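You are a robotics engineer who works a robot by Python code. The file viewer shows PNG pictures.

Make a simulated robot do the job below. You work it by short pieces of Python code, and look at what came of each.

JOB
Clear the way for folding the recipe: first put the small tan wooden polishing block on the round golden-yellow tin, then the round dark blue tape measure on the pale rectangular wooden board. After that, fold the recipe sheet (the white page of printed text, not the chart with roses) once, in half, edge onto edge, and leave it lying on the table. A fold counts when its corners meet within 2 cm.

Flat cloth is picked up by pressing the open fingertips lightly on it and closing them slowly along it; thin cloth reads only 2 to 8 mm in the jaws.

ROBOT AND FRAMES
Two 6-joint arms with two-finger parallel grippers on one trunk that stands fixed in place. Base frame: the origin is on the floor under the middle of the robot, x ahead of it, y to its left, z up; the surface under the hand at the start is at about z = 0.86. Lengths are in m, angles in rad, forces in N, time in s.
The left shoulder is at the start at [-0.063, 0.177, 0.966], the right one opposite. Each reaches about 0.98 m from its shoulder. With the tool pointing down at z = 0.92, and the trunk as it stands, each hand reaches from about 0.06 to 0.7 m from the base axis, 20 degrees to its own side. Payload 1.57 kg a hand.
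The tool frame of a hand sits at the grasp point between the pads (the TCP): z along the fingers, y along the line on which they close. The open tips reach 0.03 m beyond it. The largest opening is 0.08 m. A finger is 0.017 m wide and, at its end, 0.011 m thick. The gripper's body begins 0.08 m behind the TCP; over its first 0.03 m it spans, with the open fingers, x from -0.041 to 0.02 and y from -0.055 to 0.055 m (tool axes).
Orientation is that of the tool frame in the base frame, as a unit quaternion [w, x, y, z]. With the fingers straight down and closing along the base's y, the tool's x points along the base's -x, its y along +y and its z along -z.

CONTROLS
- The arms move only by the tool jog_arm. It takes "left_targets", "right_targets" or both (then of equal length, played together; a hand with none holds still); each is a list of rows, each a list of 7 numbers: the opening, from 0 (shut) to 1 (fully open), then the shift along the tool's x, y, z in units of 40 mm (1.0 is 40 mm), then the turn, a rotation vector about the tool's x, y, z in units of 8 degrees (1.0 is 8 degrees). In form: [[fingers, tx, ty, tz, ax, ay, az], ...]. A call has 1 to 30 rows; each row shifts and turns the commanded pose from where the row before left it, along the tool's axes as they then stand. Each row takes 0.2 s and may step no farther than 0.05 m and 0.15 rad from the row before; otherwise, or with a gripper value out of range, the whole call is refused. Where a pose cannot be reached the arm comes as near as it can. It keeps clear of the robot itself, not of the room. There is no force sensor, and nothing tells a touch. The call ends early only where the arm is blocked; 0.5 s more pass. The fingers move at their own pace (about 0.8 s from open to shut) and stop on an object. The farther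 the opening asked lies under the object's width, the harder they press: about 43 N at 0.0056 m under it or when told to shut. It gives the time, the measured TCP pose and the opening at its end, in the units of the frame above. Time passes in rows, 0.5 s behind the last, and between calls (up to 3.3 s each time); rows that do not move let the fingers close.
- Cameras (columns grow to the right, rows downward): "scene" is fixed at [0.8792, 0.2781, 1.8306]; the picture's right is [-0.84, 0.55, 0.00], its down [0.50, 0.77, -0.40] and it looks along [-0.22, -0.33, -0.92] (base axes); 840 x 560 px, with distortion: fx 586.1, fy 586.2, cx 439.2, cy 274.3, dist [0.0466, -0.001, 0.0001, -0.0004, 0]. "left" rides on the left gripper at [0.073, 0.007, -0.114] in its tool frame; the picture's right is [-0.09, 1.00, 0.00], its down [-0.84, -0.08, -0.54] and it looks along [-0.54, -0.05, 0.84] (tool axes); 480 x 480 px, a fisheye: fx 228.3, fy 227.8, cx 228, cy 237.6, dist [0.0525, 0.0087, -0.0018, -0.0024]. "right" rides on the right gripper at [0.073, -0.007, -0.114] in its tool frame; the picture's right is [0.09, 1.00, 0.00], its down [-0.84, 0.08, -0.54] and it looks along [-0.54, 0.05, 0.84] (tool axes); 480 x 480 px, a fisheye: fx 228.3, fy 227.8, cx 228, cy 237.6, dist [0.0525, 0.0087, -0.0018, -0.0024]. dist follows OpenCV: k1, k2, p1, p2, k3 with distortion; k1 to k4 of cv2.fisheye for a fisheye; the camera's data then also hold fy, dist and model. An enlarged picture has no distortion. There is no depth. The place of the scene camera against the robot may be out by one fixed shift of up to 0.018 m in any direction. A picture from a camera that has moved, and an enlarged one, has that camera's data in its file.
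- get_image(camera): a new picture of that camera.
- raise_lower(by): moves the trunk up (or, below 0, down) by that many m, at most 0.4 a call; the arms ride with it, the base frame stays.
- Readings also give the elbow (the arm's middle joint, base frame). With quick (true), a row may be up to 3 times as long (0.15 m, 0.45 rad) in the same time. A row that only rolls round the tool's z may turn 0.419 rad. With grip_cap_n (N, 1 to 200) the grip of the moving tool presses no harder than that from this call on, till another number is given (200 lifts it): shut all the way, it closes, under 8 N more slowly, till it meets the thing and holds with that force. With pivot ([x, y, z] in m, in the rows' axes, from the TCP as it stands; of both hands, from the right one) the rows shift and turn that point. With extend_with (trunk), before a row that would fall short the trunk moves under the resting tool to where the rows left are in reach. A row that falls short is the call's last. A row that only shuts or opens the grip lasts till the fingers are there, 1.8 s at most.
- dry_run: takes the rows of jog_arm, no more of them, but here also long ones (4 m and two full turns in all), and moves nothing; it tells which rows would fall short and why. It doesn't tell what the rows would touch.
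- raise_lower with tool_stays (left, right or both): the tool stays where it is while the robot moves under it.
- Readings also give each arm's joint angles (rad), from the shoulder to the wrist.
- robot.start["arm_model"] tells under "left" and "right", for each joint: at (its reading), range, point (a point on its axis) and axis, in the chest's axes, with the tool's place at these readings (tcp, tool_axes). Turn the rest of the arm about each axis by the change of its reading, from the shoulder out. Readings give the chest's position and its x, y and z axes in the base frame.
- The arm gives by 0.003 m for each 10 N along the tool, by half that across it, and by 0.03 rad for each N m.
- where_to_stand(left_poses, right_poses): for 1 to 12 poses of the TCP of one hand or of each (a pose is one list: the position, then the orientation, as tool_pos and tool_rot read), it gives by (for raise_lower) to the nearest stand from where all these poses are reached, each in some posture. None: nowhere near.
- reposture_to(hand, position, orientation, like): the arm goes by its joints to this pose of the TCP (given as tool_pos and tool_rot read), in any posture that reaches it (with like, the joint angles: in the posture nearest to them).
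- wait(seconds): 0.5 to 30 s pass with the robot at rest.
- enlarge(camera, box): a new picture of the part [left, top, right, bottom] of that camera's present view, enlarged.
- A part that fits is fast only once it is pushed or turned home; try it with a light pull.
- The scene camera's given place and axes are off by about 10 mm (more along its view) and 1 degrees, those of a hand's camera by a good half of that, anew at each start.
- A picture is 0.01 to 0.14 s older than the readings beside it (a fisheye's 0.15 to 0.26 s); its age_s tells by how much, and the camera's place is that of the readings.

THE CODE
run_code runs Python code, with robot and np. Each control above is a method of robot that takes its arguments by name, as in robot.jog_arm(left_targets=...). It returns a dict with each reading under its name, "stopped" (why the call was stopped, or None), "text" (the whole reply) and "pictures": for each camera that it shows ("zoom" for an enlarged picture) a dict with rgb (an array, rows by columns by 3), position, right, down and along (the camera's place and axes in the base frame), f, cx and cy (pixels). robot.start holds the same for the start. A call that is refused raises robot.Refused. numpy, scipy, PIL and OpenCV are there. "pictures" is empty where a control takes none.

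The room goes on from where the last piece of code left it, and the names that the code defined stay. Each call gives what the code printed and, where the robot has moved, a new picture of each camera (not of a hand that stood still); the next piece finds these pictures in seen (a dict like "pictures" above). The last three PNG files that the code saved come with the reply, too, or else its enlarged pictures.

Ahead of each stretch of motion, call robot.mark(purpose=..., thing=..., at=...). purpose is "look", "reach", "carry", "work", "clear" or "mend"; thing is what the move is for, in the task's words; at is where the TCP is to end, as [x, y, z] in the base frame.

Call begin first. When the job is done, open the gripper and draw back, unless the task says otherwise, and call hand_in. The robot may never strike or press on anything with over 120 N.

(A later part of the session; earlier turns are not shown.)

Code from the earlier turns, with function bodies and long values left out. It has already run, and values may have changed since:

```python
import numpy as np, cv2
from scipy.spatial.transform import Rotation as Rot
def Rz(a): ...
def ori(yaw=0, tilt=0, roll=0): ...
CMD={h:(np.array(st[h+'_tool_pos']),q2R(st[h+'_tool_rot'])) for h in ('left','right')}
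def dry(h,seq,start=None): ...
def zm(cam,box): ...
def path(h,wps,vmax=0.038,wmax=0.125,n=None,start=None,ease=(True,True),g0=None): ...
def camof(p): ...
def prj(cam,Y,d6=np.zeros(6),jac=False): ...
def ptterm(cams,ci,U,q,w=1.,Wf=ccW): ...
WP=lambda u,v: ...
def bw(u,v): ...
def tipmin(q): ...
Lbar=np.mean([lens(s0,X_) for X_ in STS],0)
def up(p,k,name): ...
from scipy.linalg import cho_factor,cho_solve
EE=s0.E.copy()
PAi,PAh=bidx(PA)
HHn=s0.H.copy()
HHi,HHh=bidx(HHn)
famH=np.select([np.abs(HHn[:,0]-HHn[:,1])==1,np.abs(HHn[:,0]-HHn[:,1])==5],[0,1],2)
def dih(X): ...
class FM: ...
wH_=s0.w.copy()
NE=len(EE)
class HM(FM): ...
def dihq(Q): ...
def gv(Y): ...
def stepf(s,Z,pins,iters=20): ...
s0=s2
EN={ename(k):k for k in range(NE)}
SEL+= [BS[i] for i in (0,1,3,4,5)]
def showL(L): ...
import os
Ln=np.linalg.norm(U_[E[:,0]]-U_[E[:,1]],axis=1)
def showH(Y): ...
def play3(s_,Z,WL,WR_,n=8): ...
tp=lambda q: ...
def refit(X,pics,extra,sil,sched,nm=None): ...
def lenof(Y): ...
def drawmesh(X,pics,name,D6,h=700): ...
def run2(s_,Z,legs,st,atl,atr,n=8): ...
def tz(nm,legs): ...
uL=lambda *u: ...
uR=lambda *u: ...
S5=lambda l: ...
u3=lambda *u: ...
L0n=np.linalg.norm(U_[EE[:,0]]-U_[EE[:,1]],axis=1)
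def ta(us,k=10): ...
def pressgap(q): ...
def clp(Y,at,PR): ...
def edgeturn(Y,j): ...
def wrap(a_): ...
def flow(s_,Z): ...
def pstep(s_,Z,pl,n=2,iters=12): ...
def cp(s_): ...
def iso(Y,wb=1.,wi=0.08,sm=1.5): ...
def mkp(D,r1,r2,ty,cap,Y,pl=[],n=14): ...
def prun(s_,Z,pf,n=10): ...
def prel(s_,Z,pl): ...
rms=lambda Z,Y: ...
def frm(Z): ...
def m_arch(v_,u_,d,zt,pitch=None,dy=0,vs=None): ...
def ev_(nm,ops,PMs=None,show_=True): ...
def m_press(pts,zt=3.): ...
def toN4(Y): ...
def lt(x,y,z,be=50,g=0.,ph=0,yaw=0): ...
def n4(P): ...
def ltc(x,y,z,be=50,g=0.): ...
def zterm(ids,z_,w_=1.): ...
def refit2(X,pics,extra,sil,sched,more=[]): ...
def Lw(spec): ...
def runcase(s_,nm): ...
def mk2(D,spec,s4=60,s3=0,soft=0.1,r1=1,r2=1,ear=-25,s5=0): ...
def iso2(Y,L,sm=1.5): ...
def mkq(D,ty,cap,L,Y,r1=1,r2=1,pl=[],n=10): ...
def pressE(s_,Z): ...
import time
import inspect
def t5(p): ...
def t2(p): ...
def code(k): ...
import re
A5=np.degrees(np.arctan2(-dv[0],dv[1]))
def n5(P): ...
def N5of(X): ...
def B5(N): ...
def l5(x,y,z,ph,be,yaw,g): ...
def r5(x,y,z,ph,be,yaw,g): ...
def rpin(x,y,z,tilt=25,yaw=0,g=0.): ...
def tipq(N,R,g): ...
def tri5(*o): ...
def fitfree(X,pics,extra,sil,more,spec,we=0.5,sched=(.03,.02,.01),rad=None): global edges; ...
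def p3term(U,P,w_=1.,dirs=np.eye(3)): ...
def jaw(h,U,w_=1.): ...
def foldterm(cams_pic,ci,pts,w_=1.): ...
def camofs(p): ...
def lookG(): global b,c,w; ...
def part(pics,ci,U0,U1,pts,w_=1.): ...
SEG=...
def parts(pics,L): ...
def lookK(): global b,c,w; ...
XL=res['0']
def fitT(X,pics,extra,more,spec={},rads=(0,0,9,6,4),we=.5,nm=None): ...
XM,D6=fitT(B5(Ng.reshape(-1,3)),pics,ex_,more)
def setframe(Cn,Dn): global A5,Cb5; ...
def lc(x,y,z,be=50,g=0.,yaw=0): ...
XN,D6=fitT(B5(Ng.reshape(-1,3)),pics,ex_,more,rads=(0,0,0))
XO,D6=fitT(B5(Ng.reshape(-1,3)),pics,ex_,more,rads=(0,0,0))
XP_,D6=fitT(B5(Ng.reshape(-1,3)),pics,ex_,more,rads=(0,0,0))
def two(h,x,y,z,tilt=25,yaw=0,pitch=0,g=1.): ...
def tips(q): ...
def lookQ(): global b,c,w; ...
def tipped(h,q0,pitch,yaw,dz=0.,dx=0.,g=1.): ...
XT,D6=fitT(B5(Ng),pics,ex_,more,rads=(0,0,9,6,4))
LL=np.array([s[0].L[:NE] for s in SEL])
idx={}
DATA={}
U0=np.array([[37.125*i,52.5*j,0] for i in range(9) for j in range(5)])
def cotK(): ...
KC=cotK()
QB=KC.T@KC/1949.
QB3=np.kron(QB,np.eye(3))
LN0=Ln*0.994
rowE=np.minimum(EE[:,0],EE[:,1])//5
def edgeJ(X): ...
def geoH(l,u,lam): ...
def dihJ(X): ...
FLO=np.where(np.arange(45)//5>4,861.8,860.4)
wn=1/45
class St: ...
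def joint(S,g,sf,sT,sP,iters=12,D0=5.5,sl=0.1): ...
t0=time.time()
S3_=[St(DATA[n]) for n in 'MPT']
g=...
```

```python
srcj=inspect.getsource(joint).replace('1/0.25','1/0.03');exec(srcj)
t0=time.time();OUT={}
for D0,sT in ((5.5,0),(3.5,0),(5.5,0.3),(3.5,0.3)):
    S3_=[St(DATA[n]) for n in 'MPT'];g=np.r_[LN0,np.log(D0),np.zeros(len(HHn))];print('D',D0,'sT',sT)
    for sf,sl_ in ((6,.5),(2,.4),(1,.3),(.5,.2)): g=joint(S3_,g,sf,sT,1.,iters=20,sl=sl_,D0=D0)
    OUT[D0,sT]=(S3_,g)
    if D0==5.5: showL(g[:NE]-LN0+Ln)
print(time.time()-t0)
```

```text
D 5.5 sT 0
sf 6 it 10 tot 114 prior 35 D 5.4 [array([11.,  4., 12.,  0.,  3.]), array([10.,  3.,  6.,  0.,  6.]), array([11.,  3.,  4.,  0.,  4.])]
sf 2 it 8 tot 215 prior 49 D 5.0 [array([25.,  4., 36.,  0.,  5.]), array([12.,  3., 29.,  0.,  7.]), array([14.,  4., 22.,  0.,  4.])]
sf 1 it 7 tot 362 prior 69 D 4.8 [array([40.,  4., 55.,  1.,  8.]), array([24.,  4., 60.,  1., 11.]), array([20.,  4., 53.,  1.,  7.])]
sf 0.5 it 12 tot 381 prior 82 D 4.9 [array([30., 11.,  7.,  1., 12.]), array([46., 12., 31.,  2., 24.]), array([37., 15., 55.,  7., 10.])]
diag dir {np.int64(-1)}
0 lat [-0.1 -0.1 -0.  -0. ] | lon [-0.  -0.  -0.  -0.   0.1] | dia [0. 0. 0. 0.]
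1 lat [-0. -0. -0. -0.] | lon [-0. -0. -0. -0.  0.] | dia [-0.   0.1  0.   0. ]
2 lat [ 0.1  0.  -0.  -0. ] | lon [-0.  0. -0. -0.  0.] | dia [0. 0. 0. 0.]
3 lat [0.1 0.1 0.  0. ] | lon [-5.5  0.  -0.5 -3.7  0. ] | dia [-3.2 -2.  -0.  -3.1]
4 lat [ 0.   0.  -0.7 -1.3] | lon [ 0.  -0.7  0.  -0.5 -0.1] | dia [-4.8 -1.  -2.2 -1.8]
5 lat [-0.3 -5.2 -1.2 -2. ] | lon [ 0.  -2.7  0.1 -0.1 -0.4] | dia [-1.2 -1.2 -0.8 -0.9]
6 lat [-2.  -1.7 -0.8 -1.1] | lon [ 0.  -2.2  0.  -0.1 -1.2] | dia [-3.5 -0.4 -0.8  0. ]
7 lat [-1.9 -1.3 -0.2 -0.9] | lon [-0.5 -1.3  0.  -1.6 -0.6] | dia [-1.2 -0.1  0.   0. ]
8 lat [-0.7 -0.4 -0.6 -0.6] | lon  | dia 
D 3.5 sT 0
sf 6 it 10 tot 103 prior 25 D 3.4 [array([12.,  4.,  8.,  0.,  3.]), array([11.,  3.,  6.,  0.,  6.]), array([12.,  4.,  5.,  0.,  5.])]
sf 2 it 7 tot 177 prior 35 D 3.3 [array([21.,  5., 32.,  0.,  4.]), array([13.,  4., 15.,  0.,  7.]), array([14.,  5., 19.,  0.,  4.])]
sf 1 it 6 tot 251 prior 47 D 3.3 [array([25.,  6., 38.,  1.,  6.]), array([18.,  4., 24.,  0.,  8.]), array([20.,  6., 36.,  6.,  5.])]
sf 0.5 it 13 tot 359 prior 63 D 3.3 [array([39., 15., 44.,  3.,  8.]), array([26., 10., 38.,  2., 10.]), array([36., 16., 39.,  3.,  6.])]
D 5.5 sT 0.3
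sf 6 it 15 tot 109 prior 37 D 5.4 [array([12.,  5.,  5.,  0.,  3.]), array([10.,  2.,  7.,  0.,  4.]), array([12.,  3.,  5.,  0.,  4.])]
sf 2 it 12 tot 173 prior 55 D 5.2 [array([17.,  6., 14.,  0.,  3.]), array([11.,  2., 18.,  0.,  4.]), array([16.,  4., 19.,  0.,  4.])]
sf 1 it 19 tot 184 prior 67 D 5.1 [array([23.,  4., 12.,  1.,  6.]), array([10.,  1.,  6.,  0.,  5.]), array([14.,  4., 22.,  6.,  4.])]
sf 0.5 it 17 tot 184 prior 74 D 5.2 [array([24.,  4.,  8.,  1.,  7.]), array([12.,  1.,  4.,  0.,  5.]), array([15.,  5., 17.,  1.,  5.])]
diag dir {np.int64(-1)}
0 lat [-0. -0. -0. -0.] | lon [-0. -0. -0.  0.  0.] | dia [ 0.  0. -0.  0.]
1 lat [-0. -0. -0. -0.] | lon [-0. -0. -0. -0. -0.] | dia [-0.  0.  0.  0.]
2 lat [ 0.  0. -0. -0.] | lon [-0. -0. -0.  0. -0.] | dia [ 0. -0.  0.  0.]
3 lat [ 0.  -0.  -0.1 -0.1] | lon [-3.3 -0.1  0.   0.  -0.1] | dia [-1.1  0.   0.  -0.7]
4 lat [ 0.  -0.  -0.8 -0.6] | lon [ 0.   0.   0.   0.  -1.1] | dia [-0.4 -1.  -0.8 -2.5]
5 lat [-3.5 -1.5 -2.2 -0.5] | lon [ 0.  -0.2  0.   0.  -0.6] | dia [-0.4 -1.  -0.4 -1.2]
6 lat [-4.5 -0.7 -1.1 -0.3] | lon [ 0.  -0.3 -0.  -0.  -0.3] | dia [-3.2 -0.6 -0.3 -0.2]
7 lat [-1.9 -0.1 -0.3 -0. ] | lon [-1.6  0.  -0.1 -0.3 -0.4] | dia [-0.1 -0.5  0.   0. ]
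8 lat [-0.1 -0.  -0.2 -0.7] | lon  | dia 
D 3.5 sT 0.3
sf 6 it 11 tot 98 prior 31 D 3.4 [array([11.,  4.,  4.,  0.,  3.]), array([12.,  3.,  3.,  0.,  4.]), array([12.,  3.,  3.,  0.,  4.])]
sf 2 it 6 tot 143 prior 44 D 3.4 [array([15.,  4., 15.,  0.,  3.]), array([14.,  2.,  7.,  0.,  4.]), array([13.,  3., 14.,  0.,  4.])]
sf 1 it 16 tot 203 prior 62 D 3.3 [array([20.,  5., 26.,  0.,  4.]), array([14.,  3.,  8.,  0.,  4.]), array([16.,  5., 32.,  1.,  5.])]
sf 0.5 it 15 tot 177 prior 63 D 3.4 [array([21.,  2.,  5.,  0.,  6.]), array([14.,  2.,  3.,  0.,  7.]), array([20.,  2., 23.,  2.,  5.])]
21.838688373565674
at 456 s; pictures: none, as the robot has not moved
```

```python
np.set_printoptions(precision=0,suppress=True,linewidth=220)
class QM(HM):
    def __init__(s,D,L,tau=None,ke=30.):
        FM.__init__(s,L=L,ke=ke);s.D=D;s.tau=np.zeros(len(HHn)) if tau is None else tau;s.teth=None;s.Q=D*QB;s.Q3=D*QB3;s.fl=np.where(np.arange(45)//5>4,2.4,1.);s.kh=np.zeros(len(HHn));s.th0=np.zeros(len(HHn));s.soft=1
    def ev(s,X,hess=False,exact=False):
        En,G,H=FM.ev(s,X,hess)
        if s.tau.any():
            th,J=dih(X);th=(th+np.pi*0.8)%(2*np.pi)-np.pi*0.8;En+=s.tau@th;G+=np.bincount(HHi.ravel(),(s.tau[:,None]*J).ravel(),135).reshape(45,3)
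            if hess and exact:
                Q=X[HHn].reshape(-1,12);Qp=(Q[:,None,:]+1e-4*np.eye(12)[None]).reshape(-1,4,3);D2_=(dihq(Qp)[1].reshape(-1,12,12)-J[:,None,:])/1e-4;H+=np.bincount(HHh,(s.tau[:,None,None]*(D2_+D2_.transpose(0,2,1))/2).ravel(),135*135).reshape(135,135)
        if hess and exact:
            d=X[EE[:,0]]-X[EE[:,1]];l=np.sqrt((d*d).sum(1));u=d/l[:,None];H+=geoH(l,u,np.minimum(s.k[:NE]*(l-s.L[:NE]),0))
        if s.teth is not None:
            Y,kp=s.teth;d=X-Y;En+=0.5*(kp*d*d).sum();G+=kp*d
            if hess: H[np.arange(135),np.arange(135)]+=(kp*np.ones((45,3))).ravel()
        return En,G,H
def simY(X): return N5of(X)+[0,0,1.6]
def settle(s_,Y,pl=[],n=6,teth=True):
    Z=Y.copy()
    if teth:
        for k_ in (0.05,0.003): s_.teth=(Y,k_);Z=stepf(s_,Z,pl,iters=20)
        s_.teth=None
    for i in range(n): Z=stepf(s_,Z,pl,iters=30)
    return Z
def rep_(Z): B_,A_=gv(Z);return 'B%s A%s z4%s z5%s z8%s'%(B_,A_,Z[20:25,2],Z[25:30,2],Z[40:45,2])
t0=time.time()
for n in 'MPT': print('obs',n,rep_(simY(DATA[n]['X'])))
print('obs N',rep_(simY(XN)))
for D in (4,5.5,7):
    s_=QM(D,LN0)
    for n in 'MPT': print(D,n,rep_(settle(s_,simY(DATA[n]['X']))))
    Y=simY(XN);print(D,'N',rep_(settle(s_,Y,[(bw(*q),bw(*q)@Y*[1,1,0]+[0,0,2],[.1,.1,1]) for q in ((168,50),(184,50))])))
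for key in ((5.5,0),(5.5,0.3),(3.5,0.3)):
    S_,g_=OUT[key];s_=QM(np.exp(g_[NE]),g_[:NE],g_[NE+1:]*(key[1]>0))
    for n,st in zip('MPT',S_): print(key,n,rep_(settle(s_,simY(st.v[:135].reshape(45,3)))))
print(time.time()-t0)
```

```text
obs M B[-3. 11. 41.] A[17. 26. 11.] z4[22. 17. 27. 35. 45.] z5[47. 20. 34. 24. 43.] z8[42. 11. 13.  3. 12.]
obs P B[ 8.  8. 21.] A[22. 16. 12.] z4[41. 42. 47. 48. 49.] z5[50. 48. 26. 29. 47.] z8[22.  5. 12.  5. 13.]
obs T B[-9.  5.  0.] A[ 6. 14. 38.] z4[26. 25. 25. 25. 34.] z5[46. 41. 42. 28. 47.] z8[ 1.  4. 22. 26. 48.]
obs N B[-10.   6.  22.] A[ 5. 18. 13.] z4[ 3.  1. 13. 34. 56.] z5[19.  2.  1. 13. 43.] z8[28.  5. 10.  1. 15.]
4 M B[-0.  0.  1.] A[-0.  0.  1.] z4[1. 1. 1. 1. 1.] z5[2. 2. 2. 2. 2.] z8[2. 2. 2. 2. 2.]
4 P B[-31.  49.   1.] A[45. 63.  1.] z4[16. 30. 42. 51. 56.] z5[45. 49. 51. 51. 50.] z8[2. 2. 2. 2. 2.]
4 T B[-0.  0.  1.] A[-0.  0.  1.] z4[1. 1. 1. 1. 1.] z5[2. 2. 2. 2. 2.] z8[2. 2. 2. 2. 2.]
4 N B[-0.  0.  1.] A[-0.  0.  1.] z4[1. 2. 1. 1. 1.] z5[2. 2. 2. 2. 2.] z8[2. 2. 2. 2. 2.]
5.5 M B[-44.  53.   7.] A[38. 70.  1.] z4[14. 28. 42. 53. 61.] z5[47. 54. 58. 59. 58.] z8[8. 6. 4. 2. 2.]
5.5 P B[-44.  53.   7.] A[38. 70.  1.] z4[14. 28. 42. 53. 61.] z5[47. 54. 57. 59. 58.] z8[8. 6. 4. 2. 2.]
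5.5 T B[-44.  53.   7.] A[38. 70.  1.] z4[14. 28. 42. 53. 61.] z5[47. 54. 58. 59. 58.] z8[8. 6. 4. 2. 2.]
5.5 N B[-0.  0.  1.] A[-0.  0.  1.] z4[1. 2. 1. 1. 1.] z5[2. 2. 2. 2. 2.] z8[2. 2. 2. 2. 2.]
7 M B[-295.    0.    1.] A[-295.    0.    1.] z4[1. 1. 1. 1. 1.] z5[2. 2. 2. 2. 2.] z8[2. 2. 2. 2. 2.]
7 P B[-295.    0.    1.] A[-295.    0.    1.] z4[1. 1. 1. 1. 1.] z5[2. 2. 2. 2. 2.] z8[2. 2. 2. 2. 2.]
7 T B[-295.    0.    1.] A[-295.    0.    1.] z4[1. 1. 1. 1. 1.] z5[2. 2. 2. 2. 2.] z8[2. 2. 2. 2. 2.]
7 N B[-0.  0.  1.] A[-0.  0.  1.] z4[1. 2. 1. 1. 1.] z5[2. 2. 2. 2. 2.] z8[2. 2. 2. 2. 2.]
(5.5, 0) M B[-15.  35.  35.] A[33. 50.  2.] z4[19. 31. 40. 42. 54.] z5[49. 49. 47. 48. 47.] z8[36. 13.  2.  2.  3.]
(5.5, 0) P B[-13.  35.  35.] A[35. 50.  2.] z4[20. 32. 41. 43. 54.] z5[49. 48. 47. 47. 47.] z8[35. 12.  2.  2.  3.]
(5.5, 0) T B[-45.  37.   8.] A[18. 49.  1.] z4[16. 26. 34. 39. 52.] z5[52. 53. 50. 55. 57.] z8[9. 2. 4. 2. 2.]
(5.5, 0.3) M B[-4. 15. 27.] A[20. 27. 12.] z4[27. 29. 33. 39. 47.] z5[53. 49. 43. 43. 49.] z8[28.  2.  5.  2. 14.]
(5.5, 0.3) P B[-3. -1. 15.] A[-0.  5.  5.] z4[34. 19. 15. 12. 24.] z5[24. 21. 15. 14. 22.] z8[16.  4. 13.  2. 11.]
(5.5, 0.3) T B[-3. -1. 15.] A[-0.  4.  5.] z4[34. 19. 14. 12. 24.] z5[24. 21. 15. 14. 23.] z8[16.  4. 12.  2. 12.]
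(3.5, 0.3) M B[-8. 18. 17.] A[20. 25. 11.] z4[21. 24. 27. 34. 44.] z5[41. 36. 29. 21. 42.] z8[18.  2.  7.  2. 12.]
(3.5, 0.3) P B[ 1. 12.  1.] A[24. 17.  8.] z4[37. 38. 39. 41. 47.] z5[55. 46. 37. 25. 42.] z8[ 2. 12. 12.  2.  9.]
(3.5, 0.3) T B[-9.  7.  1.] A[ 6. 10. 10.] z4[28. 23. 19. 22. 35.] z5[44. 31. 20. 12. 34.] z8[ 2.  7.  8.  2. 13.]
1.4229695796966553
at 456 s; pictures: none, as the robot has not moved
```

```python
KN_=np.radians([0,20,45,75,105,135,160,180]);NK=len(KN_)-1
def phi(th):
    t=np.abs(th);P_=np.zeros((len(th),NK));dP=np.zeros((len(th),NK));i=np.clip(np.searchsorted(KN_,t)-1,0,NK-1);h=KN_[i+1]-KN_[i];f=(t-KN_[i])/h;ar=np.arange(len(th))
    P_[ar,i]=f;dP[ar,i]=1/h;m=i>0;P_[ar[m],i[m]-1]=1-f[m];dP[ar[m],i[m]-1]=-1/h[m]
    return P_*np.sign(th)[:,None],dP
def unw(th): return (th+np.pi*0.8)%(2*np.pi)-np.pi*0.8
def d2th(X,J,t):
    Q=X[HHn].reshape(-1,12);Qp=(Q[:,None,:]+1e-4*np.eye(12)[None]).reshape(-1,4,3);D2_=(dihq(Qp)[1].reshape(-1,12,12)-J[:,None,:])/1e-4
    return np.bincount(HHh,(t[:,None,None]*(D2_+D2_.transpose(0,2,1))/2).ravel(),135*135).reshape(135,135)
NH=len(HHn);NG=NE+NK+2+NH
def law(g,th):
    a=g[NE:NE+NK];sc=wH_*np.exp(np.r_[0,g[NE+NK:NE+NK+2]])[famH];P_,dP=phi(th-g[NE+NK+2:]);return sc*(P_@a),sc*(dP@a),P_*sc[:,None]
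class St2(St):
    dw=0.6
    def res(s,v,g,sf,jac=True,sl=0.1):
        L=g[:NE]+getattr(s,'dL',0)
        X=v[:135].reshape(45,3);lam=v[135:243];n=v[243:288];f=v[288:378].reshape(45,2);D6=v[378:378+6*s.nc].reshape(-1,6);pf=v[378+6*s.nc:].reshape(-1,3);R=[];Js=[];Jg=[]
        def add(r,J=None,G_=None):
            R.append(r)
            if jac: Js.append(J);Jg.append(np.zeros((len(r),NG)) if G_ is None else G_)
        rs=[];JJ=[]
        for t in s.terms:
            r,W,dY,ci,Jc=t(X,D6);sc=s.dw/np.sqrt(np.sqrt(1+(r/3)**2));rs.append(r*sc)
            if jac: J=np.zeros((len(r),s.n));J[:,:135]=(W[:,:,None]*dY[:,None,:]).reshape(len(r),135);J[:,378+6*ci:384+6*ci]=Jc;JJ.append(J*sc[:,None])
        add(np.concatenate(rs),np.vstack(JJ) if jac else None)
        l,u,Je=edgeJ(X);J=G_=None;ii=np.arange(45)
        if jac: J=np.zeros((NE,s.n));J[:,:135]=Je/sl;G_=np.zeros((NE,NG));G_[:,:NE]=-np.eye(NE)/sl
        add((l-L)/sl,J,G_)
        th,J12=dih(X);th=unw(th);Jh=np.zeros((NH,135));np.put_along_axis(Jh,HHi.reshape(NH,12),J12,1);tq,kq,Pa=law(g,th)
        F=(Jh.T@tq+Je.T@lam*wn).reshape(45,3).copy();F[:,2]+=wn*(1-n);F[:,:2]-=wn*f*(np.maximum(n,0)[:,None]+0.01)
        for k,(W,_) in enumerate(s.pins): F+=wn*W[:,None]*pf[k]
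        if jac:
            J=np.zeros((135,s.n));J[:,:135]=(Jh.T*kq)@Jh+d2th(X,J12,tq)+geoH(l,u,lam*wn);J[:,135:243]=Je.T*wn;J[3*ii+2,243+ii]=-wn
            for k in range(2): J[3*ii+k,288+2*ii+k]=-wn*(np.maximum(n,0)+0.01);J[3*ii+k,243+ii]=-wn*f[:,k]*(n>0)
            for k,(W,_) in enumerate(s.pins): J[:,378+6*s.nc+3*k:381+6*s.nc+3*k]=wn*np.kron(W[:,None],np.eye(3))
            G_=np.zeros((135,NG));G_[:,NE:NE+NK]=Jh.T@Pa
            for k in (1,2): G_[:,NE+NK+k-1]=Jh.T@(tq*(famH==k))
            G_[:,NE+NK+2:]=-Jh.T*kq;J/=sf*wn;G_/=sf*wn
        add(F.ravel()/(sf*wn),J,G_)
        a=(X[:,2]-FLO)/2.;q=np.sqrt(a*a+n*n+0.01)
        if jac: J=np.zeros((45,s.n));J[ii,3*ii+2]=(a/q-1)/2/0.15;J[ii,243+ii]=(n/q-1)/0.15
        add((q-a-n)/0.15,J)
        wp=np.r_[np.full(NE,1/100),np.zeros(45),np.full(90,1/0.4),s.wc,np.full(3*len(s.pins),1/30)]
        if jac: J=np.zeros((len(wp),s.n));J[np.arange(len(wp)),135+np.arange(len(wp))]=wp
        add(wp*v[135:],J)
        if s.pins:
            if jac:
                J=np.zeros((len(s.pins),s.n))
                for k,(W,_) in enumerate(s.pins): J[k,2:135:3]=W
            add(np.array([W@X[:,2]-z_ for W,z_ in s.pins]),J)
        cs=np.array([r@r for r in R])
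        return (cs,np.concatenate(R),np.vstack(Js),np.vstack(Jg)) if jac else cs
A0_=4*np.sin(KN_[1:]*0.9)
def joint2(S,g,sf,sT,sP,iters=12,sl=0.1,quiet=False):
    g0=np.r_[LN0,A0_,0,0,np.zeros(NH)];mu=1e-2
    for it in range(iters):
        dl=g[:NE]-LN0;sg=np.where(dl>0,0.1,np.where(rowE<3,0.08,sP*np.sqrt(0.1+np.abs(dl))))
        wv=np.r_[1/sg,np.full(NK,1/2.),1/.5,1/.5,np.full(NH,1/max(sT,1e-3))];rp=wv*(g-g0);Hg=np.diag(wv**2);gg=wv*rp;B=[];tot=rp@rp
        for s in S:
            cs,r,J,G_=s.res(s.v,g,sf,sl=sl);B.append((J.T@J,J.T@G_,J.T@r));Hg=Hg+G_.T@G_;gg=gg+G_.T@r;tot+=cs.sum()
        for tr in range(8):
            Hs=Hg+mu*np.diag(np.r_[np.ones(NE+NK),np.full(2+NH,100)]);gs=gg.copy();CF=[]
            for A,C_,a in B:
                cf=cho_factor(A+mu*np.eye(len(a)),check_finite=False);Z=cho_solve(cf,np.c_[C_,a],check_finite=False);Hs=Hs-C_.T@Z[:,:-1];gs=gs-C_.T@Z[:,-1];CF.append(Z)
            dg=-np.linalg.solve(Hs,gs);g2=g+dg;V=[s.v-Z[:,-1]-Z[:,:-1]@dg for s,Z in zip(S,CF)]
            r2=wv*(g2-g0);C2=[s.res(v,g2,sf,False,sl=sl) for s,v in zip(S,V)];t2_=r2@r2+sum(c_.sum() for c_ in C2)
            if t2_<tot: break
            mu*=5
        else: break
        g=g2
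        for s,v in zip(S,V): s.v=v
        mu=max(mu/4,1e-4)
        if tot-t2_<3e-4*tot: break
    if not quiet: print('sf',sf,'it',it,'tot %.0f prior %.0f'%(t2_,r2@r2),'law',g[NE:NE+NK].round(1),np.exp(g[NE+NK:NE+NK+2]).round(2),[c_.round(0)[[0,2]] for c_ in C2])
    return g
np.set_printoptions(precision=1,suppress=True,linewidth=220)
PINS={'N':[(bw(170,50),862.5),(bw(184,50),862.5)],'L':[(bw(157,45),862),(bw(157,60),862)]}
t0=time.time();OUT2={}
for sT,sP in ((0,.6),(0.3,.6),(0.3,.1)):
    S_=[St2(DATA[n],PINS.get(n,())) for n in 'MPTN'];g=np.r_[LN0,A0_,0,0,np.zeros(NH)];print('sT',sT,'sP',sP)
    for sf,sl_ in ((6,.5),(2,.4),(1,.3),(.5,.2),(.25,.15)): g=joint2(S_,g,sf,sT,sP,iters=20,sl=sl_,quiet=sf>0.6)
    OUT2[sT,sP]=(S_,g)
    if sP>.2: showL(g[:NE]-LN0+Ln)
print(time.time()-t0)
```

```text
sT 0 sP 0.6
sf 0.5 it 13 tot 385 prior 29 law [-0.3  0.1  2.3  1.4 -0.4  0.4  1.2] [1.1 0.3] [array([26., 68.]), array([16., 59.]), array([19., 60.]), array([20., 38.])]
sf 0.25 it 12 tot 617 prior 35 law [-0.4 -0.1  4.   1.8  0.2 -0.1  1.2] [1.9 0.5] [array([ 42., 122.]), array([38., 62.]), array([33., 49.]), array([22., 53.])]
diag dir {np.int64(-1)}
0 lat [ 0.  0. -0. -0.] | lon [ 0. -0.  0.  0. -0.] | dia [ 0. -0. -0.  0.]
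1 lat [-0. -0.  0. -0.] | lon [ 0. -0.  0.  0. -0.] | dia [-0.  0.  0.  0.]
2 lat [0.1 0.  0.  0. ] | lon [-0.  0. -0.  0. -0.] | dia [-0.  0.  0. -0.]
3 lat [ 0.   0.  -0.1 -0. ] | lon [-0.3  0.   0.  -0.   0. ] | dia [ 0.  -0.  -0.  -0.1]
4 lat [-0.  -0.  -1.2 -0.6] | lon [-0.  -1.3  0.   0.   0. ] | dia [ 0.  -0.6 -0.1 -0.4]
5 lat [-0.   0.  -0.1  0. ] | lon [-0.1 -0.3  0.  -0.   0. ] | dia [-0.6 -0.3  0.  -0.1]
6 lat [ 0.   0.  -0.  -0.1] | lon [-0.1 -0.5  0.  -0.  -0. ] | dia [-0.2  0.  -0.1  0. ]
7 lat [-0.2 -0.9 -0.  -0. ] | lon [-0.4 -0.3 -0.   0.  -0. ] | dia [-0.1  0.   0.  -0. ]
8 lat [ 0.  -0.  -0.2 -0.6] | lon  | dia 
sT 0.3 sP 0.6
sf 0.5 it 19 tot 220 prior 51 law [-1.   1.2  2.6  2.8  1.8 -0.5  2.2] [1.8 0.7] [array([21., 10.]), array([14., 17.]), array([19., 27.]), array([23.,  8.])]
sf 0.25 it 12 tot 310 prior 57 law [-1.1  1.5  2.4  3.   2.1 -0.5  2.8] [1.8 0.7] [array([22., 12.]), array([15., 26.]), array([21., 53.]), array([24., 10.])]
diag dir {np.int64(-1)}
0 lat [0. 0. 0. 0.] | lon [-0. -0.  0. -0.  0.] | dia [ 0. -0.  0. -0.]
1 lat [-0. -0.  0. -0.] | lon [ 0. -0.  0.  0. -0.] | dia [-0.  0. -0.  0.]
2 lat [ 0. -0.  0.  0.] | lon [-0.  0. -0.  0. -0.] | dia [-0. -0.  0.  0.]
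3 lat [-0. -0. -0. -0.] | lon [-0.2  0.  -0.1  0.   0. ] | dia [-0.  0.  0. -0.]
4 lat [-0.  -0.  -0.8 -0.4] | lon [-0.  -0.8  0.  -0.  -0. ] | dia [ 0.  -0.2 -0.  -0.6]
5 lat [-0.2 -0.1 -0.1 -0.1] | lon [-0.  -1.3  0.  -0.  -0.1] | dia [-0.1 -0.  -0.2  0. ]
6 lat [-0.  -0.1 -0.   0. ] | lon [-0.1 -0.2 -0.  -0.  -0.2] | dia [-0.1  0.   0.   0. ]
7 lat [-0.  -0.1 -0.1 -0. ] | lon [-0.4 -0.1 -0.  -0.  -0.2] | dia [-0.  0.  0.  0.]
8 lat [-0.  -0.  -0.2 -0.3] | lon  | dia 
sT 0.3 sP 0.1
sf 0.5 it 19 tot 244 prior 39 law [-1.2  1.3  1.2  3.6  0.5  0.1  1.2] [1.9 0.5] [array([28.,  8.]), array([15., 19.]), array([20., 33.]), array([29., 11.])]
sf 0.25 it 17 tot 355 prior 44 law [-1.4  1.5  0.7  4.1  0.5  0.1  1.2] [1.9 0.5] [array([30.,  9.]), array([17., 29.]), array([25., 63.]), array([31., 14.])]
20.21477174758911
at 456 s; pictures: none, as the robot has not moved
```

```python
import time
import inspect
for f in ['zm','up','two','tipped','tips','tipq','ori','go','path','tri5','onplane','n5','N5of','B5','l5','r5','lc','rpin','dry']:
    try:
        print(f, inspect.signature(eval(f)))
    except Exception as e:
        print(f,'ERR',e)
ps=zm('scene',[385,175,550,325]); pl=zm('left',[120,70,370,260]); pr=zm('right',[70,50,340,270])
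up(ps,1.5,'a_s.png'); up(pl,2,'a_l.png'); up(pr,2,'a_r.png')
```

```text
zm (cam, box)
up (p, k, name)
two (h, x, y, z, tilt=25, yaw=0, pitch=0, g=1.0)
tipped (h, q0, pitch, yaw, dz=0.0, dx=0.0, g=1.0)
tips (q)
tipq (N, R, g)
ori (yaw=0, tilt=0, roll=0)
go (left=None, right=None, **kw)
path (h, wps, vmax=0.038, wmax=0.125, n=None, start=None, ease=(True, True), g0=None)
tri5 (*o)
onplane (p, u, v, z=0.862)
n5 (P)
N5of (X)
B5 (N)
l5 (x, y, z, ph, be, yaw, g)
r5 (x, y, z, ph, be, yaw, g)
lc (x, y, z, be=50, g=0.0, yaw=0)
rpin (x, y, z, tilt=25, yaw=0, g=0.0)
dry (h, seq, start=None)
at 456 s; pictures: a_s.png, a_l.png, a_r.png
```

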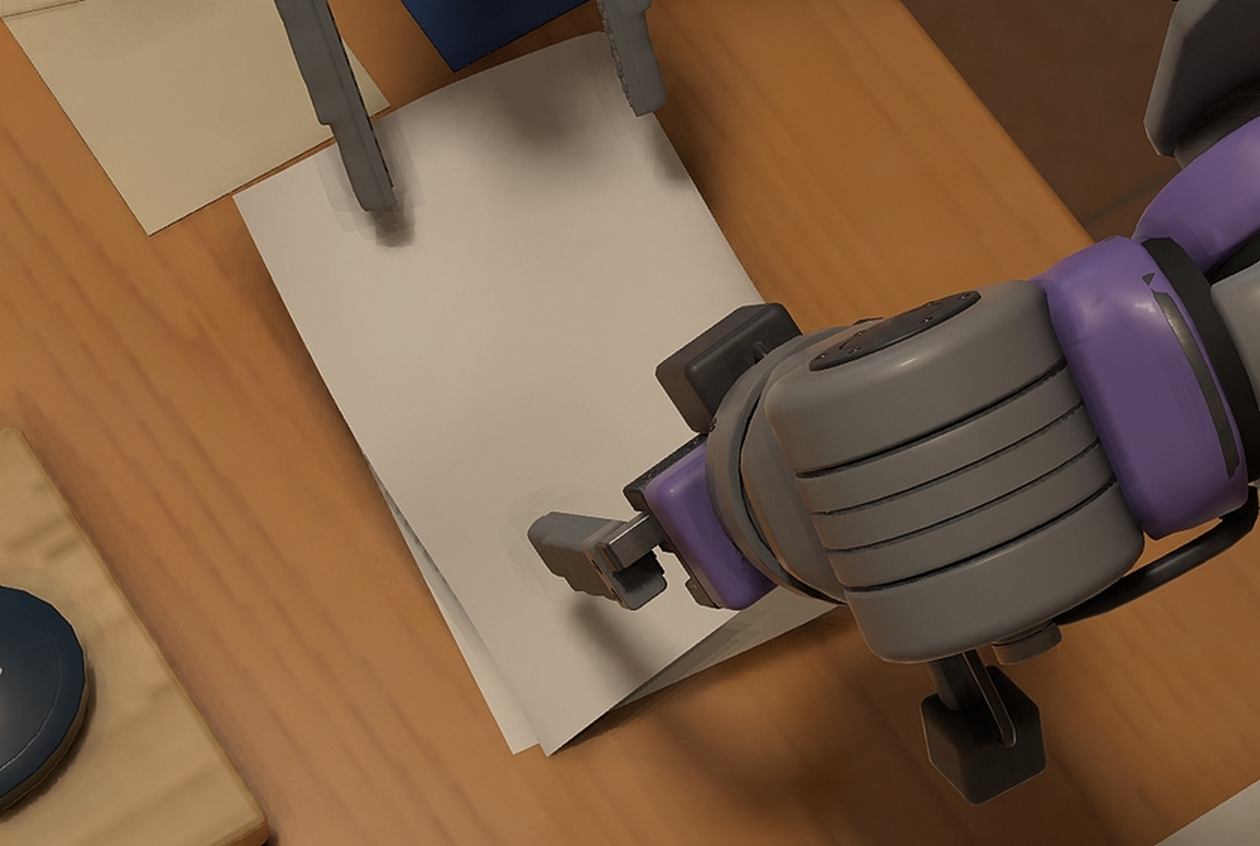

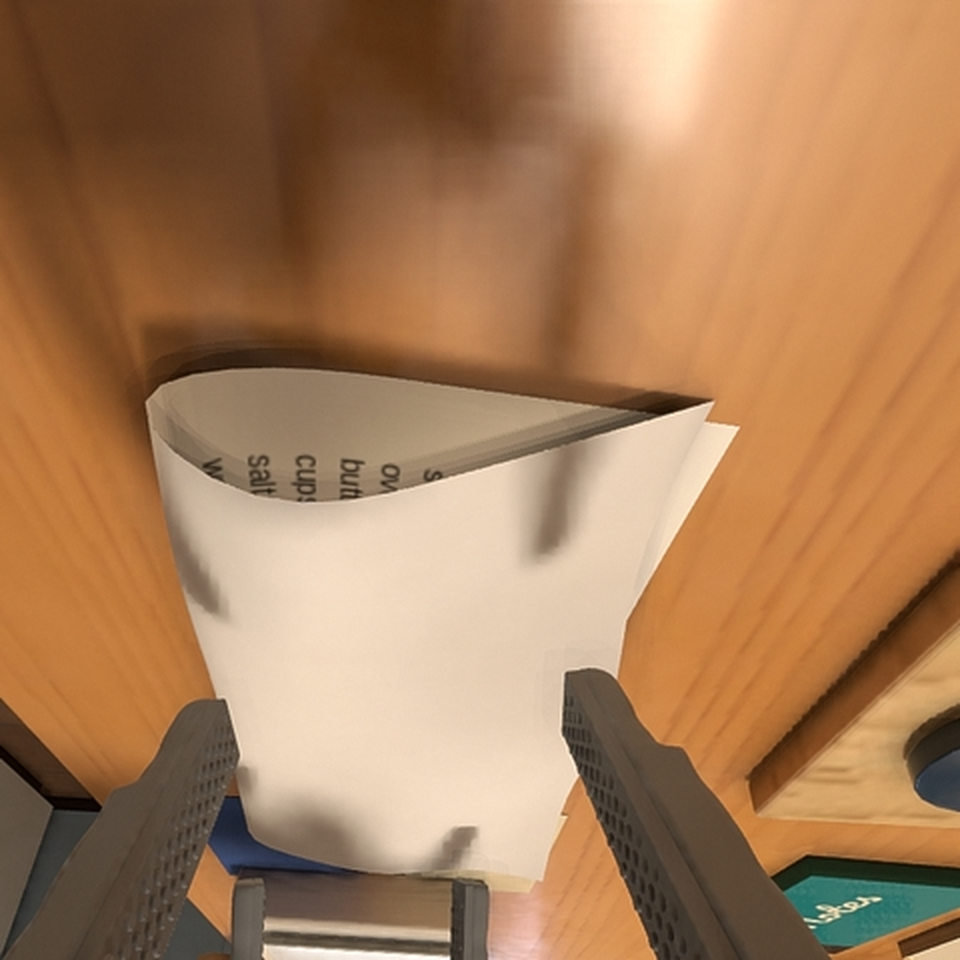

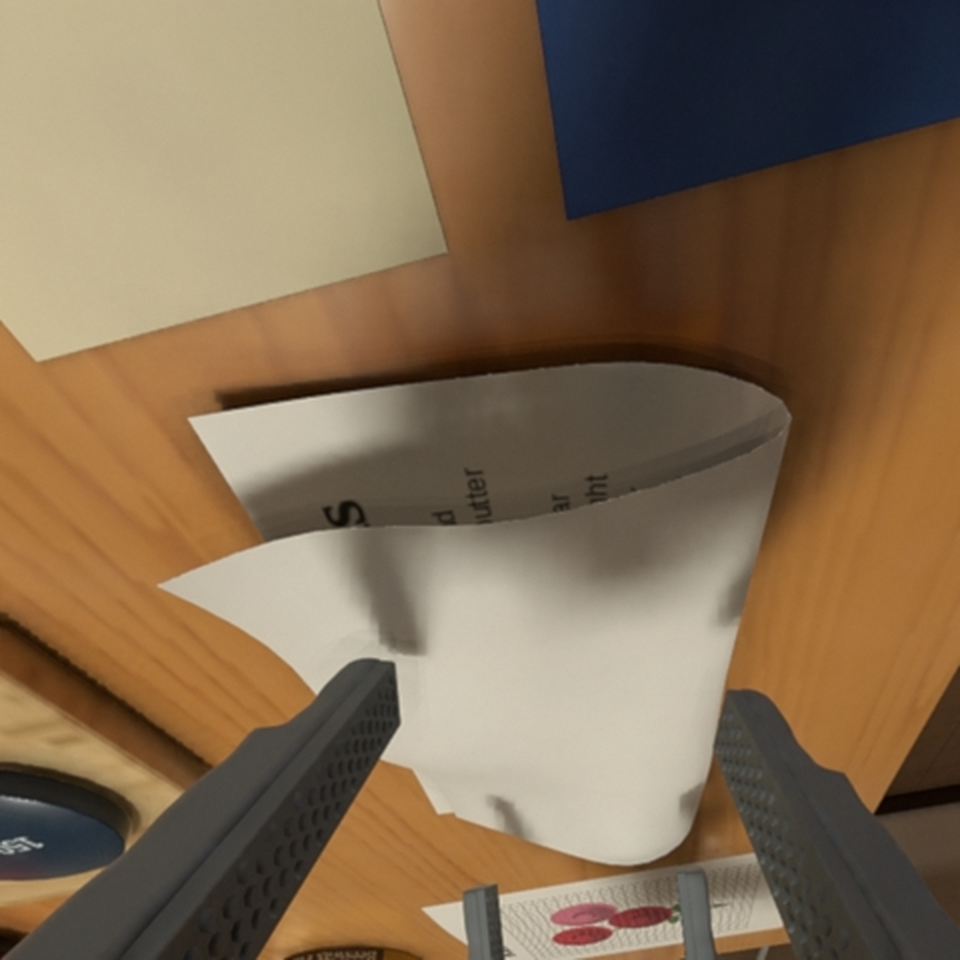

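```python
np.set_printoptions(precision=0,suppress=True,linewidth=200)
for nm in ['XT','XP_','XM']:
    X=eval(nm); print(nm, np.shape(X))
    X=np.array(X).reshape(9,5,3)
    for v in range(9):
        print(v,' '.join('(%4.0f,%4.0f,%3.0f)'%tuple(X[v,j]) for j in range(5)))
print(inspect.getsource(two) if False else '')
import re
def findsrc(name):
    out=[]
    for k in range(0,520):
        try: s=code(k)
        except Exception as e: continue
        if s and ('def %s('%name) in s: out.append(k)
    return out
for nm in ['two','tipped','tips','tipq','ori','path','go','dry','lc','rpin']:
    print(nm,findsrc(nm))
```

```text
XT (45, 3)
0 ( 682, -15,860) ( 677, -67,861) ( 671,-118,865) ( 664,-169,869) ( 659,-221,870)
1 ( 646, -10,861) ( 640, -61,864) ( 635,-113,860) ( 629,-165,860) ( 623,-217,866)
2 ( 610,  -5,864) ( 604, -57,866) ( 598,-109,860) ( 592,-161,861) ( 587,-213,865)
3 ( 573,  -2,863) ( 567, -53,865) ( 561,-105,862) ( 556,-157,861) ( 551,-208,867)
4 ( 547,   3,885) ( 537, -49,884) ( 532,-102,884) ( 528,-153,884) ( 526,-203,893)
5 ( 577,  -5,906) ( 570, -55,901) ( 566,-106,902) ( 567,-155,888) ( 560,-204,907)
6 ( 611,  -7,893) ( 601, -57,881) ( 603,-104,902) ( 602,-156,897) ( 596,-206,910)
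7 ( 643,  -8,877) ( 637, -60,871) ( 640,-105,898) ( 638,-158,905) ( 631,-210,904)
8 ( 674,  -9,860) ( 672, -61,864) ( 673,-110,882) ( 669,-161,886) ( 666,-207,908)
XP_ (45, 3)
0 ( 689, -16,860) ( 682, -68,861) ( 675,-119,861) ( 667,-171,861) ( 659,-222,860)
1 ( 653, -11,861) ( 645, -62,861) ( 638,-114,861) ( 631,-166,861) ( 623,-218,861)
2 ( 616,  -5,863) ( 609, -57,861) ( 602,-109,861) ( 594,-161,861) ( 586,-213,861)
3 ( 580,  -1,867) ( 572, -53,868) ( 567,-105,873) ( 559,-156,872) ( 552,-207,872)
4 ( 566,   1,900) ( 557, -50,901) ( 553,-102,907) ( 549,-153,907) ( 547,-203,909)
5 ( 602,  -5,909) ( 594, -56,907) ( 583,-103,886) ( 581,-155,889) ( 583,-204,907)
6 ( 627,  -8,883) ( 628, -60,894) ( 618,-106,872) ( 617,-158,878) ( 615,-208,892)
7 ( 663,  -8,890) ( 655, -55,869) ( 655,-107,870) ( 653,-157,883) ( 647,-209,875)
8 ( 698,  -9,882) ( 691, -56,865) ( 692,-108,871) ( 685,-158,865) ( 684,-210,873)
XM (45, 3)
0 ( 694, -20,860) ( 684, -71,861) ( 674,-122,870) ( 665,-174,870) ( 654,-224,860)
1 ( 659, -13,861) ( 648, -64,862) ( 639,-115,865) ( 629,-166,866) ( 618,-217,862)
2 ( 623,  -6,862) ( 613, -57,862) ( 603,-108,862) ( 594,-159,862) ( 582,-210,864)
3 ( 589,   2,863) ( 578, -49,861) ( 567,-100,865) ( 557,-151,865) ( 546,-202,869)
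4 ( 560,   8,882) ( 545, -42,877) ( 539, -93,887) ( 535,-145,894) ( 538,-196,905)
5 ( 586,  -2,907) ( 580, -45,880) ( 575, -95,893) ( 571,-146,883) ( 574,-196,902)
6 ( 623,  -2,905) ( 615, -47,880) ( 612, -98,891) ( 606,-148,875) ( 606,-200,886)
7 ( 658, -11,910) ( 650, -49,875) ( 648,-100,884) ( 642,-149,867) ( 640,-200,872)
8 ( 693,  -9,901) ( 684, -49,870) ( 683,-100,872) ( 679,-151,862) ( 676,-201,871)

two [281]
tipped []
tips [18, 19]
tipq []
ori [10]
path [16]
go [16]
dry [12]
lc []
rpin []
at 456 s; pictures: none, as the robot has not moved
```

```python
ks=[]
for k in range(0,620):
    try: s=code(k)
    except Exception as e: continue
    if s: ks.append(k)
print(len(ks),ks[:3],ks[-3:])
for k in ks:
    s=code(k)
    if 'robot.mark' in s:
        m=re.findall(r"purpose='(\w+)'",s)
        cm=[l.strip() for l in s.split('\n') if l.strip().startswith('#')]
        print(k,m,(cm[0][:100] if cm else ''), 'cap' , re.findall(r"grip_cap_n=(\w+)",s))
```

```text
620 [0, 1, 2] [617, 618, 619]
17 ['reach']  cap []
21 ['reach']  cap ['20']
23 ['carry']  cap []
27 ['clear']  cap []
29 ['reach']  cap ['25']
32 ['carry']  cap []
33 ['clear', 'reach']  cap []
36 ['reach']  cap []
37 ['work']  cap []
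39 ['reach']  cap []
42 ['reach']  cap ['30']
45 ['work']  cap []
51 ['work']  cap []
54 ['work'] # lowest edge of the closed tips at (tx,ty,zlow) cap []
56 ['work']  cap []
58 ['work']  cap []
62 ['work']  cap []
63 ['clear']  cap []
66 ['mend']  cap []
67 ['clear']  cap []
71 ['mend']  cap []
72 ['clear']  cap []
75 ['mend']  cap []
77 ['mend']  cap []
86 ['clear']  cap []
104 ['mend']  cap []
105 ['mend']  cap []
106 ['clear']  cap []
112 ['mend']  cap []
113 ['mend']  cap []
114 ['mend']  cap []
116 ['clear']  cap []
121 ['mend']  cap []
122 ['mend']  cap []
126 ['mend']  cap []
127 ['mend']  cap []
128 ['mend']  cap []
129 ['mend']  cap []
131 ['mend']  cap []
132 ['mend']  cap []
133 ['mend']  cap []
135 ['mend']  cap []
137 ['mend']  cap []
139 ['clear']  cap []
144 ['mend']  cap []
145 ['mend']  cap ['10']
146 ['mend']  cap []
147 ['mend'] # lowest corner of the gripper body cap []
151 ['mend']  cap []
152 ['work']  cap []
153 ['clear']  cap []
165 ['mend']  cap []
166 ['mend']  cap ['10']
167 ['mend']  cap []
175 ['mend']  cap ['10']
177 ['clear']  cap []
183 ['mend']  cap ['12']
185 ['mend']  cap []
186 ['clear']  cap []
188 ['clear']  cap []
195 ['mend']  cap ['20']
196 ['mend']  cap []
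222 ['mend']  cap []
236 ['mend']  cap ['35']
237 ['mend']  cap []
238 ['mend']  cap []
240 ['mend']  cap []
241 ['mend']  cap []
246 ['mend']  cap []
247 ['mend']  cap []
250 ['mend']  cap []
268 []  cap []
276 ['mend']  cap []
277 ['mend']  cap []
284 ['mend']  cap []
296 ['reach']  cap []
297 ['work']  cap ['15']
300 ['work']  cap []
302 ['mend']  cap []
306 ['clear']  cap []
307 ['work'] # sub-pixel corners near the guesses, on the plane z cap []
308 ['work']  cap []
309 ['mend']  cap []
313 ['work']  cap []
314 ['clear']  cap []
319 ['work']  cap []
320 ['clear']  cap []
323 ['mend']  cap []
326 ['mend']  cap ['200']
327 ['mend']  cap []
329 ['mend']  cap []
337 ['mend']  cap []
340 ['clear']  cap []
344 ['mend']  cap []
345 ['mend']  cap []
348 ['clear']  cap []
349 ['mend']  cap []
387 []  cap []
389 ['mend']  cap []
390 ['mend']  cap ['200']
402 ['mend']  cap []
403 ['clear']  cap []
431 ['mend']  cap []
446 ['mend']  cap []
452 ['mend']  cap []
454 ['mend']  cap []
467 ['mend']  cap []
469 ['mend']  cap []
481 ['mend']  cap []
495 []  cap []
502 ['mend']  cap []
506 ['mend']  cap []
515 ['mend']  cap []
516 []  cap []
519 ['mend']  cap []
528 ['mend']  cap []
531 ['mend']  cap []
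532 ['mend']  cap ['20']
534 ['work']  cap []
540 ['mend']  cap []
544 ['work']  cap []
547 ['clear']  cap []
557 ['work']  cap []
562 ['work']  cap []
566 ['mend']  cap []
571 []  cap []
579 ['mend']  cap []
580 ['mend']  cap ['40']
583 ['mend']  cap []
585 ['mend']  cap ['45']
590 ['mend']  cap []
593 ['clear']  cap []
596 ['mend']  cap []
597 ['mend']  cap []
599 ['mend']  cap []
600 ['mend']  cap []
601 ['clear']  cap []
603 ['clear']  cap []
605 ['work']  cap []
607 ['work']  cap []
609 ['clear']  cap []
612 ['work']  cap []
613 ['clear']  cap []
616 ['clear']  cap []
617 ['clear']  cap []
at 456 s; pictures: none, as the robot has not moved
```

```python
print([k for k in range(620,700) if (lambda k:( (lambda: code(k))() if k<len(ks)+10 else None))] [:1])
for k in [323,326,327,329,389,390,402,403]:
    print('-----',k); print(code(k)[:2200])
```

```text
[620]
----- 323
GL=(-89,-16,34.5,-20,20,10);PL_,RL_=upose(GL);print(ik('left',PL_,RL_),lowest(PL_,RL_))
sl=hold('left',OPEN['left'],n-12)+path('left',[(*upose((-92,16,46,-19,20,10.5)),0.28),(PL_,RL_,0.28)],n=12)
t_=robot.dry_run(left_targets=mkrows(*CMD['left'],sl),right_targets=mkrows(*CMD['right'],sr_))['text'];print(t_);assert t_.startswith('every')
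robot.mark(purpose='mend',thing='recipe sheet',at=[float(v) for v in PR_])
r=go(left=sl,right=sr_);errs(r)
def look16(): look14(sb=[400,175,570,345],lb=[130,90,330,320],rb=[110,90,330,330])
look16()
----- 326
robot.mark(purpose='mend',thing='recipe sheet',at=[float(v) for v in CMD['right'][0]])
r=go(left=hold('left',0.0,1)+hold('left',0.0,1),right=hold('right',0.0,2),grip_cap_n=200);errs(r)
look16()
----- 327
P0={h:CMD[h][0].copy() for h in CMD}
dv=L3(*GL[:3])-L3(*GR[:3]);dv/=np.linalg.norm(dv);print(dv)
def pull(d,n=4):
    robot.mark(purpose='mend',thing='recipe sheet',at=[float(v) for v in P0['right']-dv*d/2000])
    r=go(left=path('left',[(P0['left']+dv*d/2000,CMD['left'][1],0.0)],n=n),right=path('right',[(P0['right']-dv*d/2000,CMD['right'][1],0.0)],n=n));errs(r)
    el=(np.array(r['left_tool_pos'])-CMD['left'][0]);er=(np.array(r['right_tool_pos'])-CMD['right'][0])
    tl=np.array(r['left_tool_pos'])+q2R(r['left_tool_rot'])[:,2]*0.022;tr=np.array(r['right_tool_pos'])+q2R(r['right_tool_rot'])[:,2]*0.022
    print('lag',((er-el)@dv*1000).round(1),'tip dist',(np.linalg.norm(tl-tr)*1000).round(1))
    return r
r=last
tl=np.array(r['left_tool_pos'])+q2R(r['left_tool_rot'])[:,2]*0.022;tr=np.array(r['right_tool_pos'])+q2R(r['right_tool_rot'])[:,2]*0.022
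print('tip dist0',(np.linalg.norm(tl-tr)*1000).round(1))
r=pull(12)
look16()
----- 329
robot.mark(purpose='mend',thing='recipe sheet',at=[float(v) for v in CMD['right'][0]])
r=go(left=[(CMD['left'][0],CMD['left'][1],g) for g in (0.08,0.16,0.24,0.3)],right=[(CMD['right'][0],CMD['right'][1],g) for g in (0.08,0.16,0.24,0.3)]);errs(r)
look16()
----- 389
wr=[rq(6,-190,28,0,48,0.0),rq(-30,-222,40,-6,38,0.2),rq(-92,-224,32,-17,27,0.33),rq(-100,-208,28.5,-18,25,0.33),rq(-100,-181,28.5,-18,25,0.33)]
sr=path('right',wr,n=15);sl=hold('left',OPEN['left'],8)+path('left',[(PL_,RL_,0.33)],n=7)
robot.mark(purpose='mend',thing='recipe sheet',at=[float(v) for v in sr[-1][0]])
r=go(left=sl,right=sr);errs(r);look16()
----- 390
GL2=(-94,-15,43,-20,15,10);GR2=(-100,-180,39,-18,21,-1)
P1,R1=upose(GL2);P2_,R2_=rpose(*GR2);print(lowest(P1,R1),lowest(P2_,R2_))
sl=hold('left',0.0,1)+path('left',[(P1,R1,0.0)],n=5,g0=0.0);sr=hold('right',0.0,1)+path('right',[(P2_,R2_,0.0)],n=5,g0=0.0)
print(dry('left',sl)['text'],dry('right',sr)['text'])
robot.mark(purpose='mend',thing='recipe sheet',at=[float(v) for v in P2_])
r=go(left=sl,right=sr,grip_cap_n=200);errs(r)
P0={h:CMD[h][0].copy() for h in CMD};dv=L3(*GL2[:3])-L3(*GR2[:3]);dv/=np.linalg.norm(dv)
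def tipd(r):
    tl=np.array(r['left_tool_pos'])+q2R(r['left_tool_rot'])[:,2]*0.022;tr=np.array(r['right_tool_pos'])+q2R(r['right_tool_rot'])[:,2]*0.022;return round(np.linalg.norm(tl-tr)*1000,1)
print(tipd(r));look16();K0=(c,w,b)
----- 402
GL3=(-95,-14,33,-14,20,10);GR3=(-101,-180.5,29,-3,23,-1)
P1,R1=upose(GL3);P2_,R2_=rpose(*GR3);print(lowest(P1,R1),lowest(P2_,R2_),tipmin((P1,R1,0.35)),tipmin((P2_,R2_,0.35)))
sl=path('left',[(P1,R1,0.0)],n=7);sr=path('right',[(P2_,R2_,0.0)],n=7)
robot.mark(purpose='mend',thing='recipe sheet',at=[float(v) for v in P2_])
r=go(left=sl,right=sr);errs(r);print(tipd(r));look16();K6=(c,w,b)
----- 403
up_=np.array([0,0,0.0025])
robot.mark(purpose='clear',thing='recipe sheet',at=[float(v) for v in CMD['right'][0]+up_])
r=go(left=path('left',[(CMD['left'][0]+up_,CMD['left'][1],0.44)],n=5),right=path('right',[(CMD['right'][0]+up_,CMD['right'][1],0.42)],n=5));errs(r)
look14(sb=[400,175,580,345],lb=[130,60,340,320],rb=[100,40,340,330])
at 456 s; pictures: none, as the robot has not moved
```

```python
np.set_printoptions(precision=1,suppress=True,linewidth=220)
NT=N5of(XT); print(NT.reshape(9,15).round(0))
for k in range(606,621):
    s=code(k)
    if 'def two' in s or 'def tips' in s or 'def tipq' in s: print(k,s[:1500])
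print(tips((*CMD['right'],1.0)),tips((*CMD['left'],1.0)))
```

```text
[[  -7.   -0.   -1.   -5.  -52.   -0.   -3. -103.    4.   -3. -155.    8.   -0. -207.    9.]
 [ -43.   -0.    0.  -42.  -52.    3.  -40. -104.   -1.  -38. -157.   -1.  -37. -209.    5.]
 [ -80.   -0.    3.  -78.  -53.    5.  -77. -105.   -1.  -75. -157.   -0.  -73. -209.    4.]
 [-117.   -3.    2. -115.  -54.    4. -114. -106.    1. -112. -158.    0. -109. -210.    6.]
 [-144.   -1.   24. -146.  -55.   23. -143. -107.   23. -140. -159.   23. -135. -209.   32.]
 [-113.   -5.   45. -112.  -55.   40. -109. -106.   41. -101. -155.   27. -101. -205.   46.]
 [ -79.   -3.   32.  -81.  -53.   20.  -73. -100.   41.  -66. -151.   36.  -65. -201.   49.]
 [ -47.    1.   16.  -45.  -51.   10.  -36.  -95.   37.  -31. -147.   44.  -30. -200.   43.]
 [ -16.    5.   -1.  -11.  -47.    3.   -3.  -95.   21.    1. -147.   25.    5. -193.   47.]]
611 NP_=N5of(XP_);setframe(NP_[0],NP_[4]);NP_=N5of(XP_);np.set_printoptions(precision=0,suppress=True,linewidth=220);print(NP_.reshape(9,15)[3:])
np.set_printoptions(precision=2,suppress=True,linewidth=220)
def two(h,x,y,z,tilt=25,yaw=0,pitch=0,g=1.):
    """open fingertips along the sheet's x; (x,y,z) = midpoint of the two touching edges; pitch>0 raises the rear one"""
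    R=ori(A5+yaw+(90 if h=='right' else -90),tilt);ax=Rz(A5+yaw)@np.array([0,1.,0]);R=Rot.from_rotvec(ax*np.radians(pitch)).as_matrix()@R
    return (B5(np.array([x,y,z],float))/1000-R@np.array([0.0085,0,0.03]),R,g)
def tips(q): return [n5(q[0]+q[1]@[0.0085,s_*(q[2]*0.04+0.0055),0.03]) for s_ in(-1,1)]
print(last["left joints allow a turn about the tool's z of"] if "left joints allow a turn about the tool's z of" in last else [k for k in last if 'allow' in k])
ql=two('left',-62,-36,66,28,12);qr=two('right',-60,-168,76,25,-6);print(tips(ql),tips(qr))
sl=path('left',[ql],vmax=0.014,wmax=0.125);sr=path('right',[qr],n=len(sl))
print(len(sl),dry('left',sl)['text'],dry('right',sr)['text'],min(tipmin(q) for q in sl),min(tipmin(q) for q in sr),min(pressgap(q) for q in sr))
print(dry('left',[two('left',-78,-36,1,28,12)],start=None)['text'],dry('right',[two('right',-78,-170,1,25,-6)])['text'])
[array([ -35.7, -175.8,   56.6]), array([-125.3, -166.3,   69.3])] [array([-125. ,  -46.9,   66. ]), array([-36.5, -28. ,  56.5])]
at 456 s; pictures: none, as the robot has not moved
```

```python
def ftip(h,x,y,z,pitch,tilt=25,yaw=-6,g=1.):
    """front fingertip's front outer edge at (x,y,z)"""
    R=ori(A5+yaw+(90 if h=='right' else -90),tilt);ax=Rz(A5+yaw)@np.array([0,1.,0]);R=Rot.from_rotvec(ax*np.radians(pitch)).as_matrix()@R
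    s_=max((-1,1),key=lambda s:(Rz(-A5)@R@[0,s,0])[0])
    return (B5(np.array([x,y,z],float))/1000-R@np.array([0.0085,s_*(g*0.04+0.010),0.03]),R,g)
wp=[ftip('right',-14,-182,58,20),ftip('right',-8,-184,44,28),ftip('right',-9,-186,25,34),ftip('right',-13,-188,10,37),ftip('right',-16,-189,2.5,38)]
sr=path('right',wp,vmax=0.012,wmax=0.10)
print(len(sr),dry('right',sr)['text'],min(pressgap(q) for q in sr),tips(sr[-1]),tipmin(sr[-1]))
```

```text
10 right hand would fall short: row 4, 5, 6, 7, 8 (row 4: the arm is stretched; short by 0.006 m and 0.052 rad; no clear posture reaches the last pose from here; with extend_with the robot looks for a place from which the rows are in reach) 0.05657711318850056 [array([ -19.5, -188.6,    5.3]), array([ -90.8, -181.1,   61.3])] 0.8628843385246744
at 456 s; pictures: scene
```

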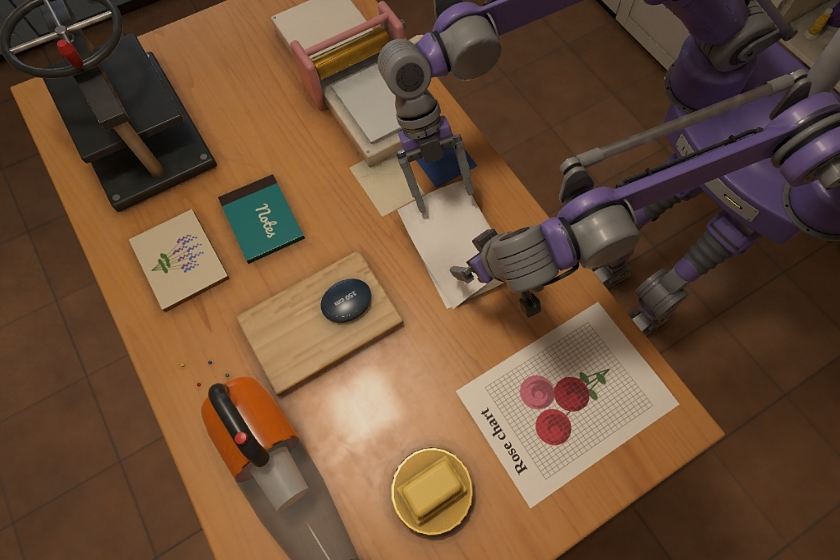

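```python
def ctip(h,x,y,z,pitch=-12,tilt=25,yaw=-6,g=0.):
    """shut tips, closing axis along x; lowest corner (outer edge; rear if pitch<0) at (x,y,z)"""
    R=ori(A5+yaw+(90 if h=='right' else -90),tilt);ax=Rz(A5+yaw)@np.array([0,1.,0]);R=Rot.from_rotvec(ax*np.radians(pitch)).as_matrix()@R
    s_=max((-1,1),key=lambda s:(Rz(-A5)@R@[0,s,0])[0])*(1 if pitch>0 else -1)
    return (B5(np.array([x,y,z],float))/1000-R@np.array([0.0085,s_*(g*0.04+0.010),0.03]),R,g)
wp=[ctip('right',-62,-178,62,-1,g=0.4),ctip('right',-18,-184,56,-10),ctip('right',-13,-185,42,-12),ctip('right',-13,-186,25,-12),ctip('right',-16,-188,10,-12),ctip('right',-19,-189,2.5,-12)]
sr=path('right',wp,vmax=0.011,wmax=0.10)
t_=dry('right',sr)['text']
print(len(sr),t_,min(pressgap(q) for q in sr),tips(sr[-1]),[round((tipmin(q)-0.86)*1000) for q in sr],[round(q[2],2) for q in sr])
```

```text
14 every row is in reach 0.07375256207513348 [array([  -3.9, -190.6,    5.7]), array([ -14.6, -189.5,    3.4])] [58, 59, 61, 63, 63, 61, 58, 49, 39, 29, 18, 10, 6, 3] [0.95, 0.84, 0.69, 0.53, 0.38, 0.23, 0.05, 0.0, 0.0, 0.0, 0.0, 0.0, 0.0, 0.0]
at 456 s; pictures: scene
```

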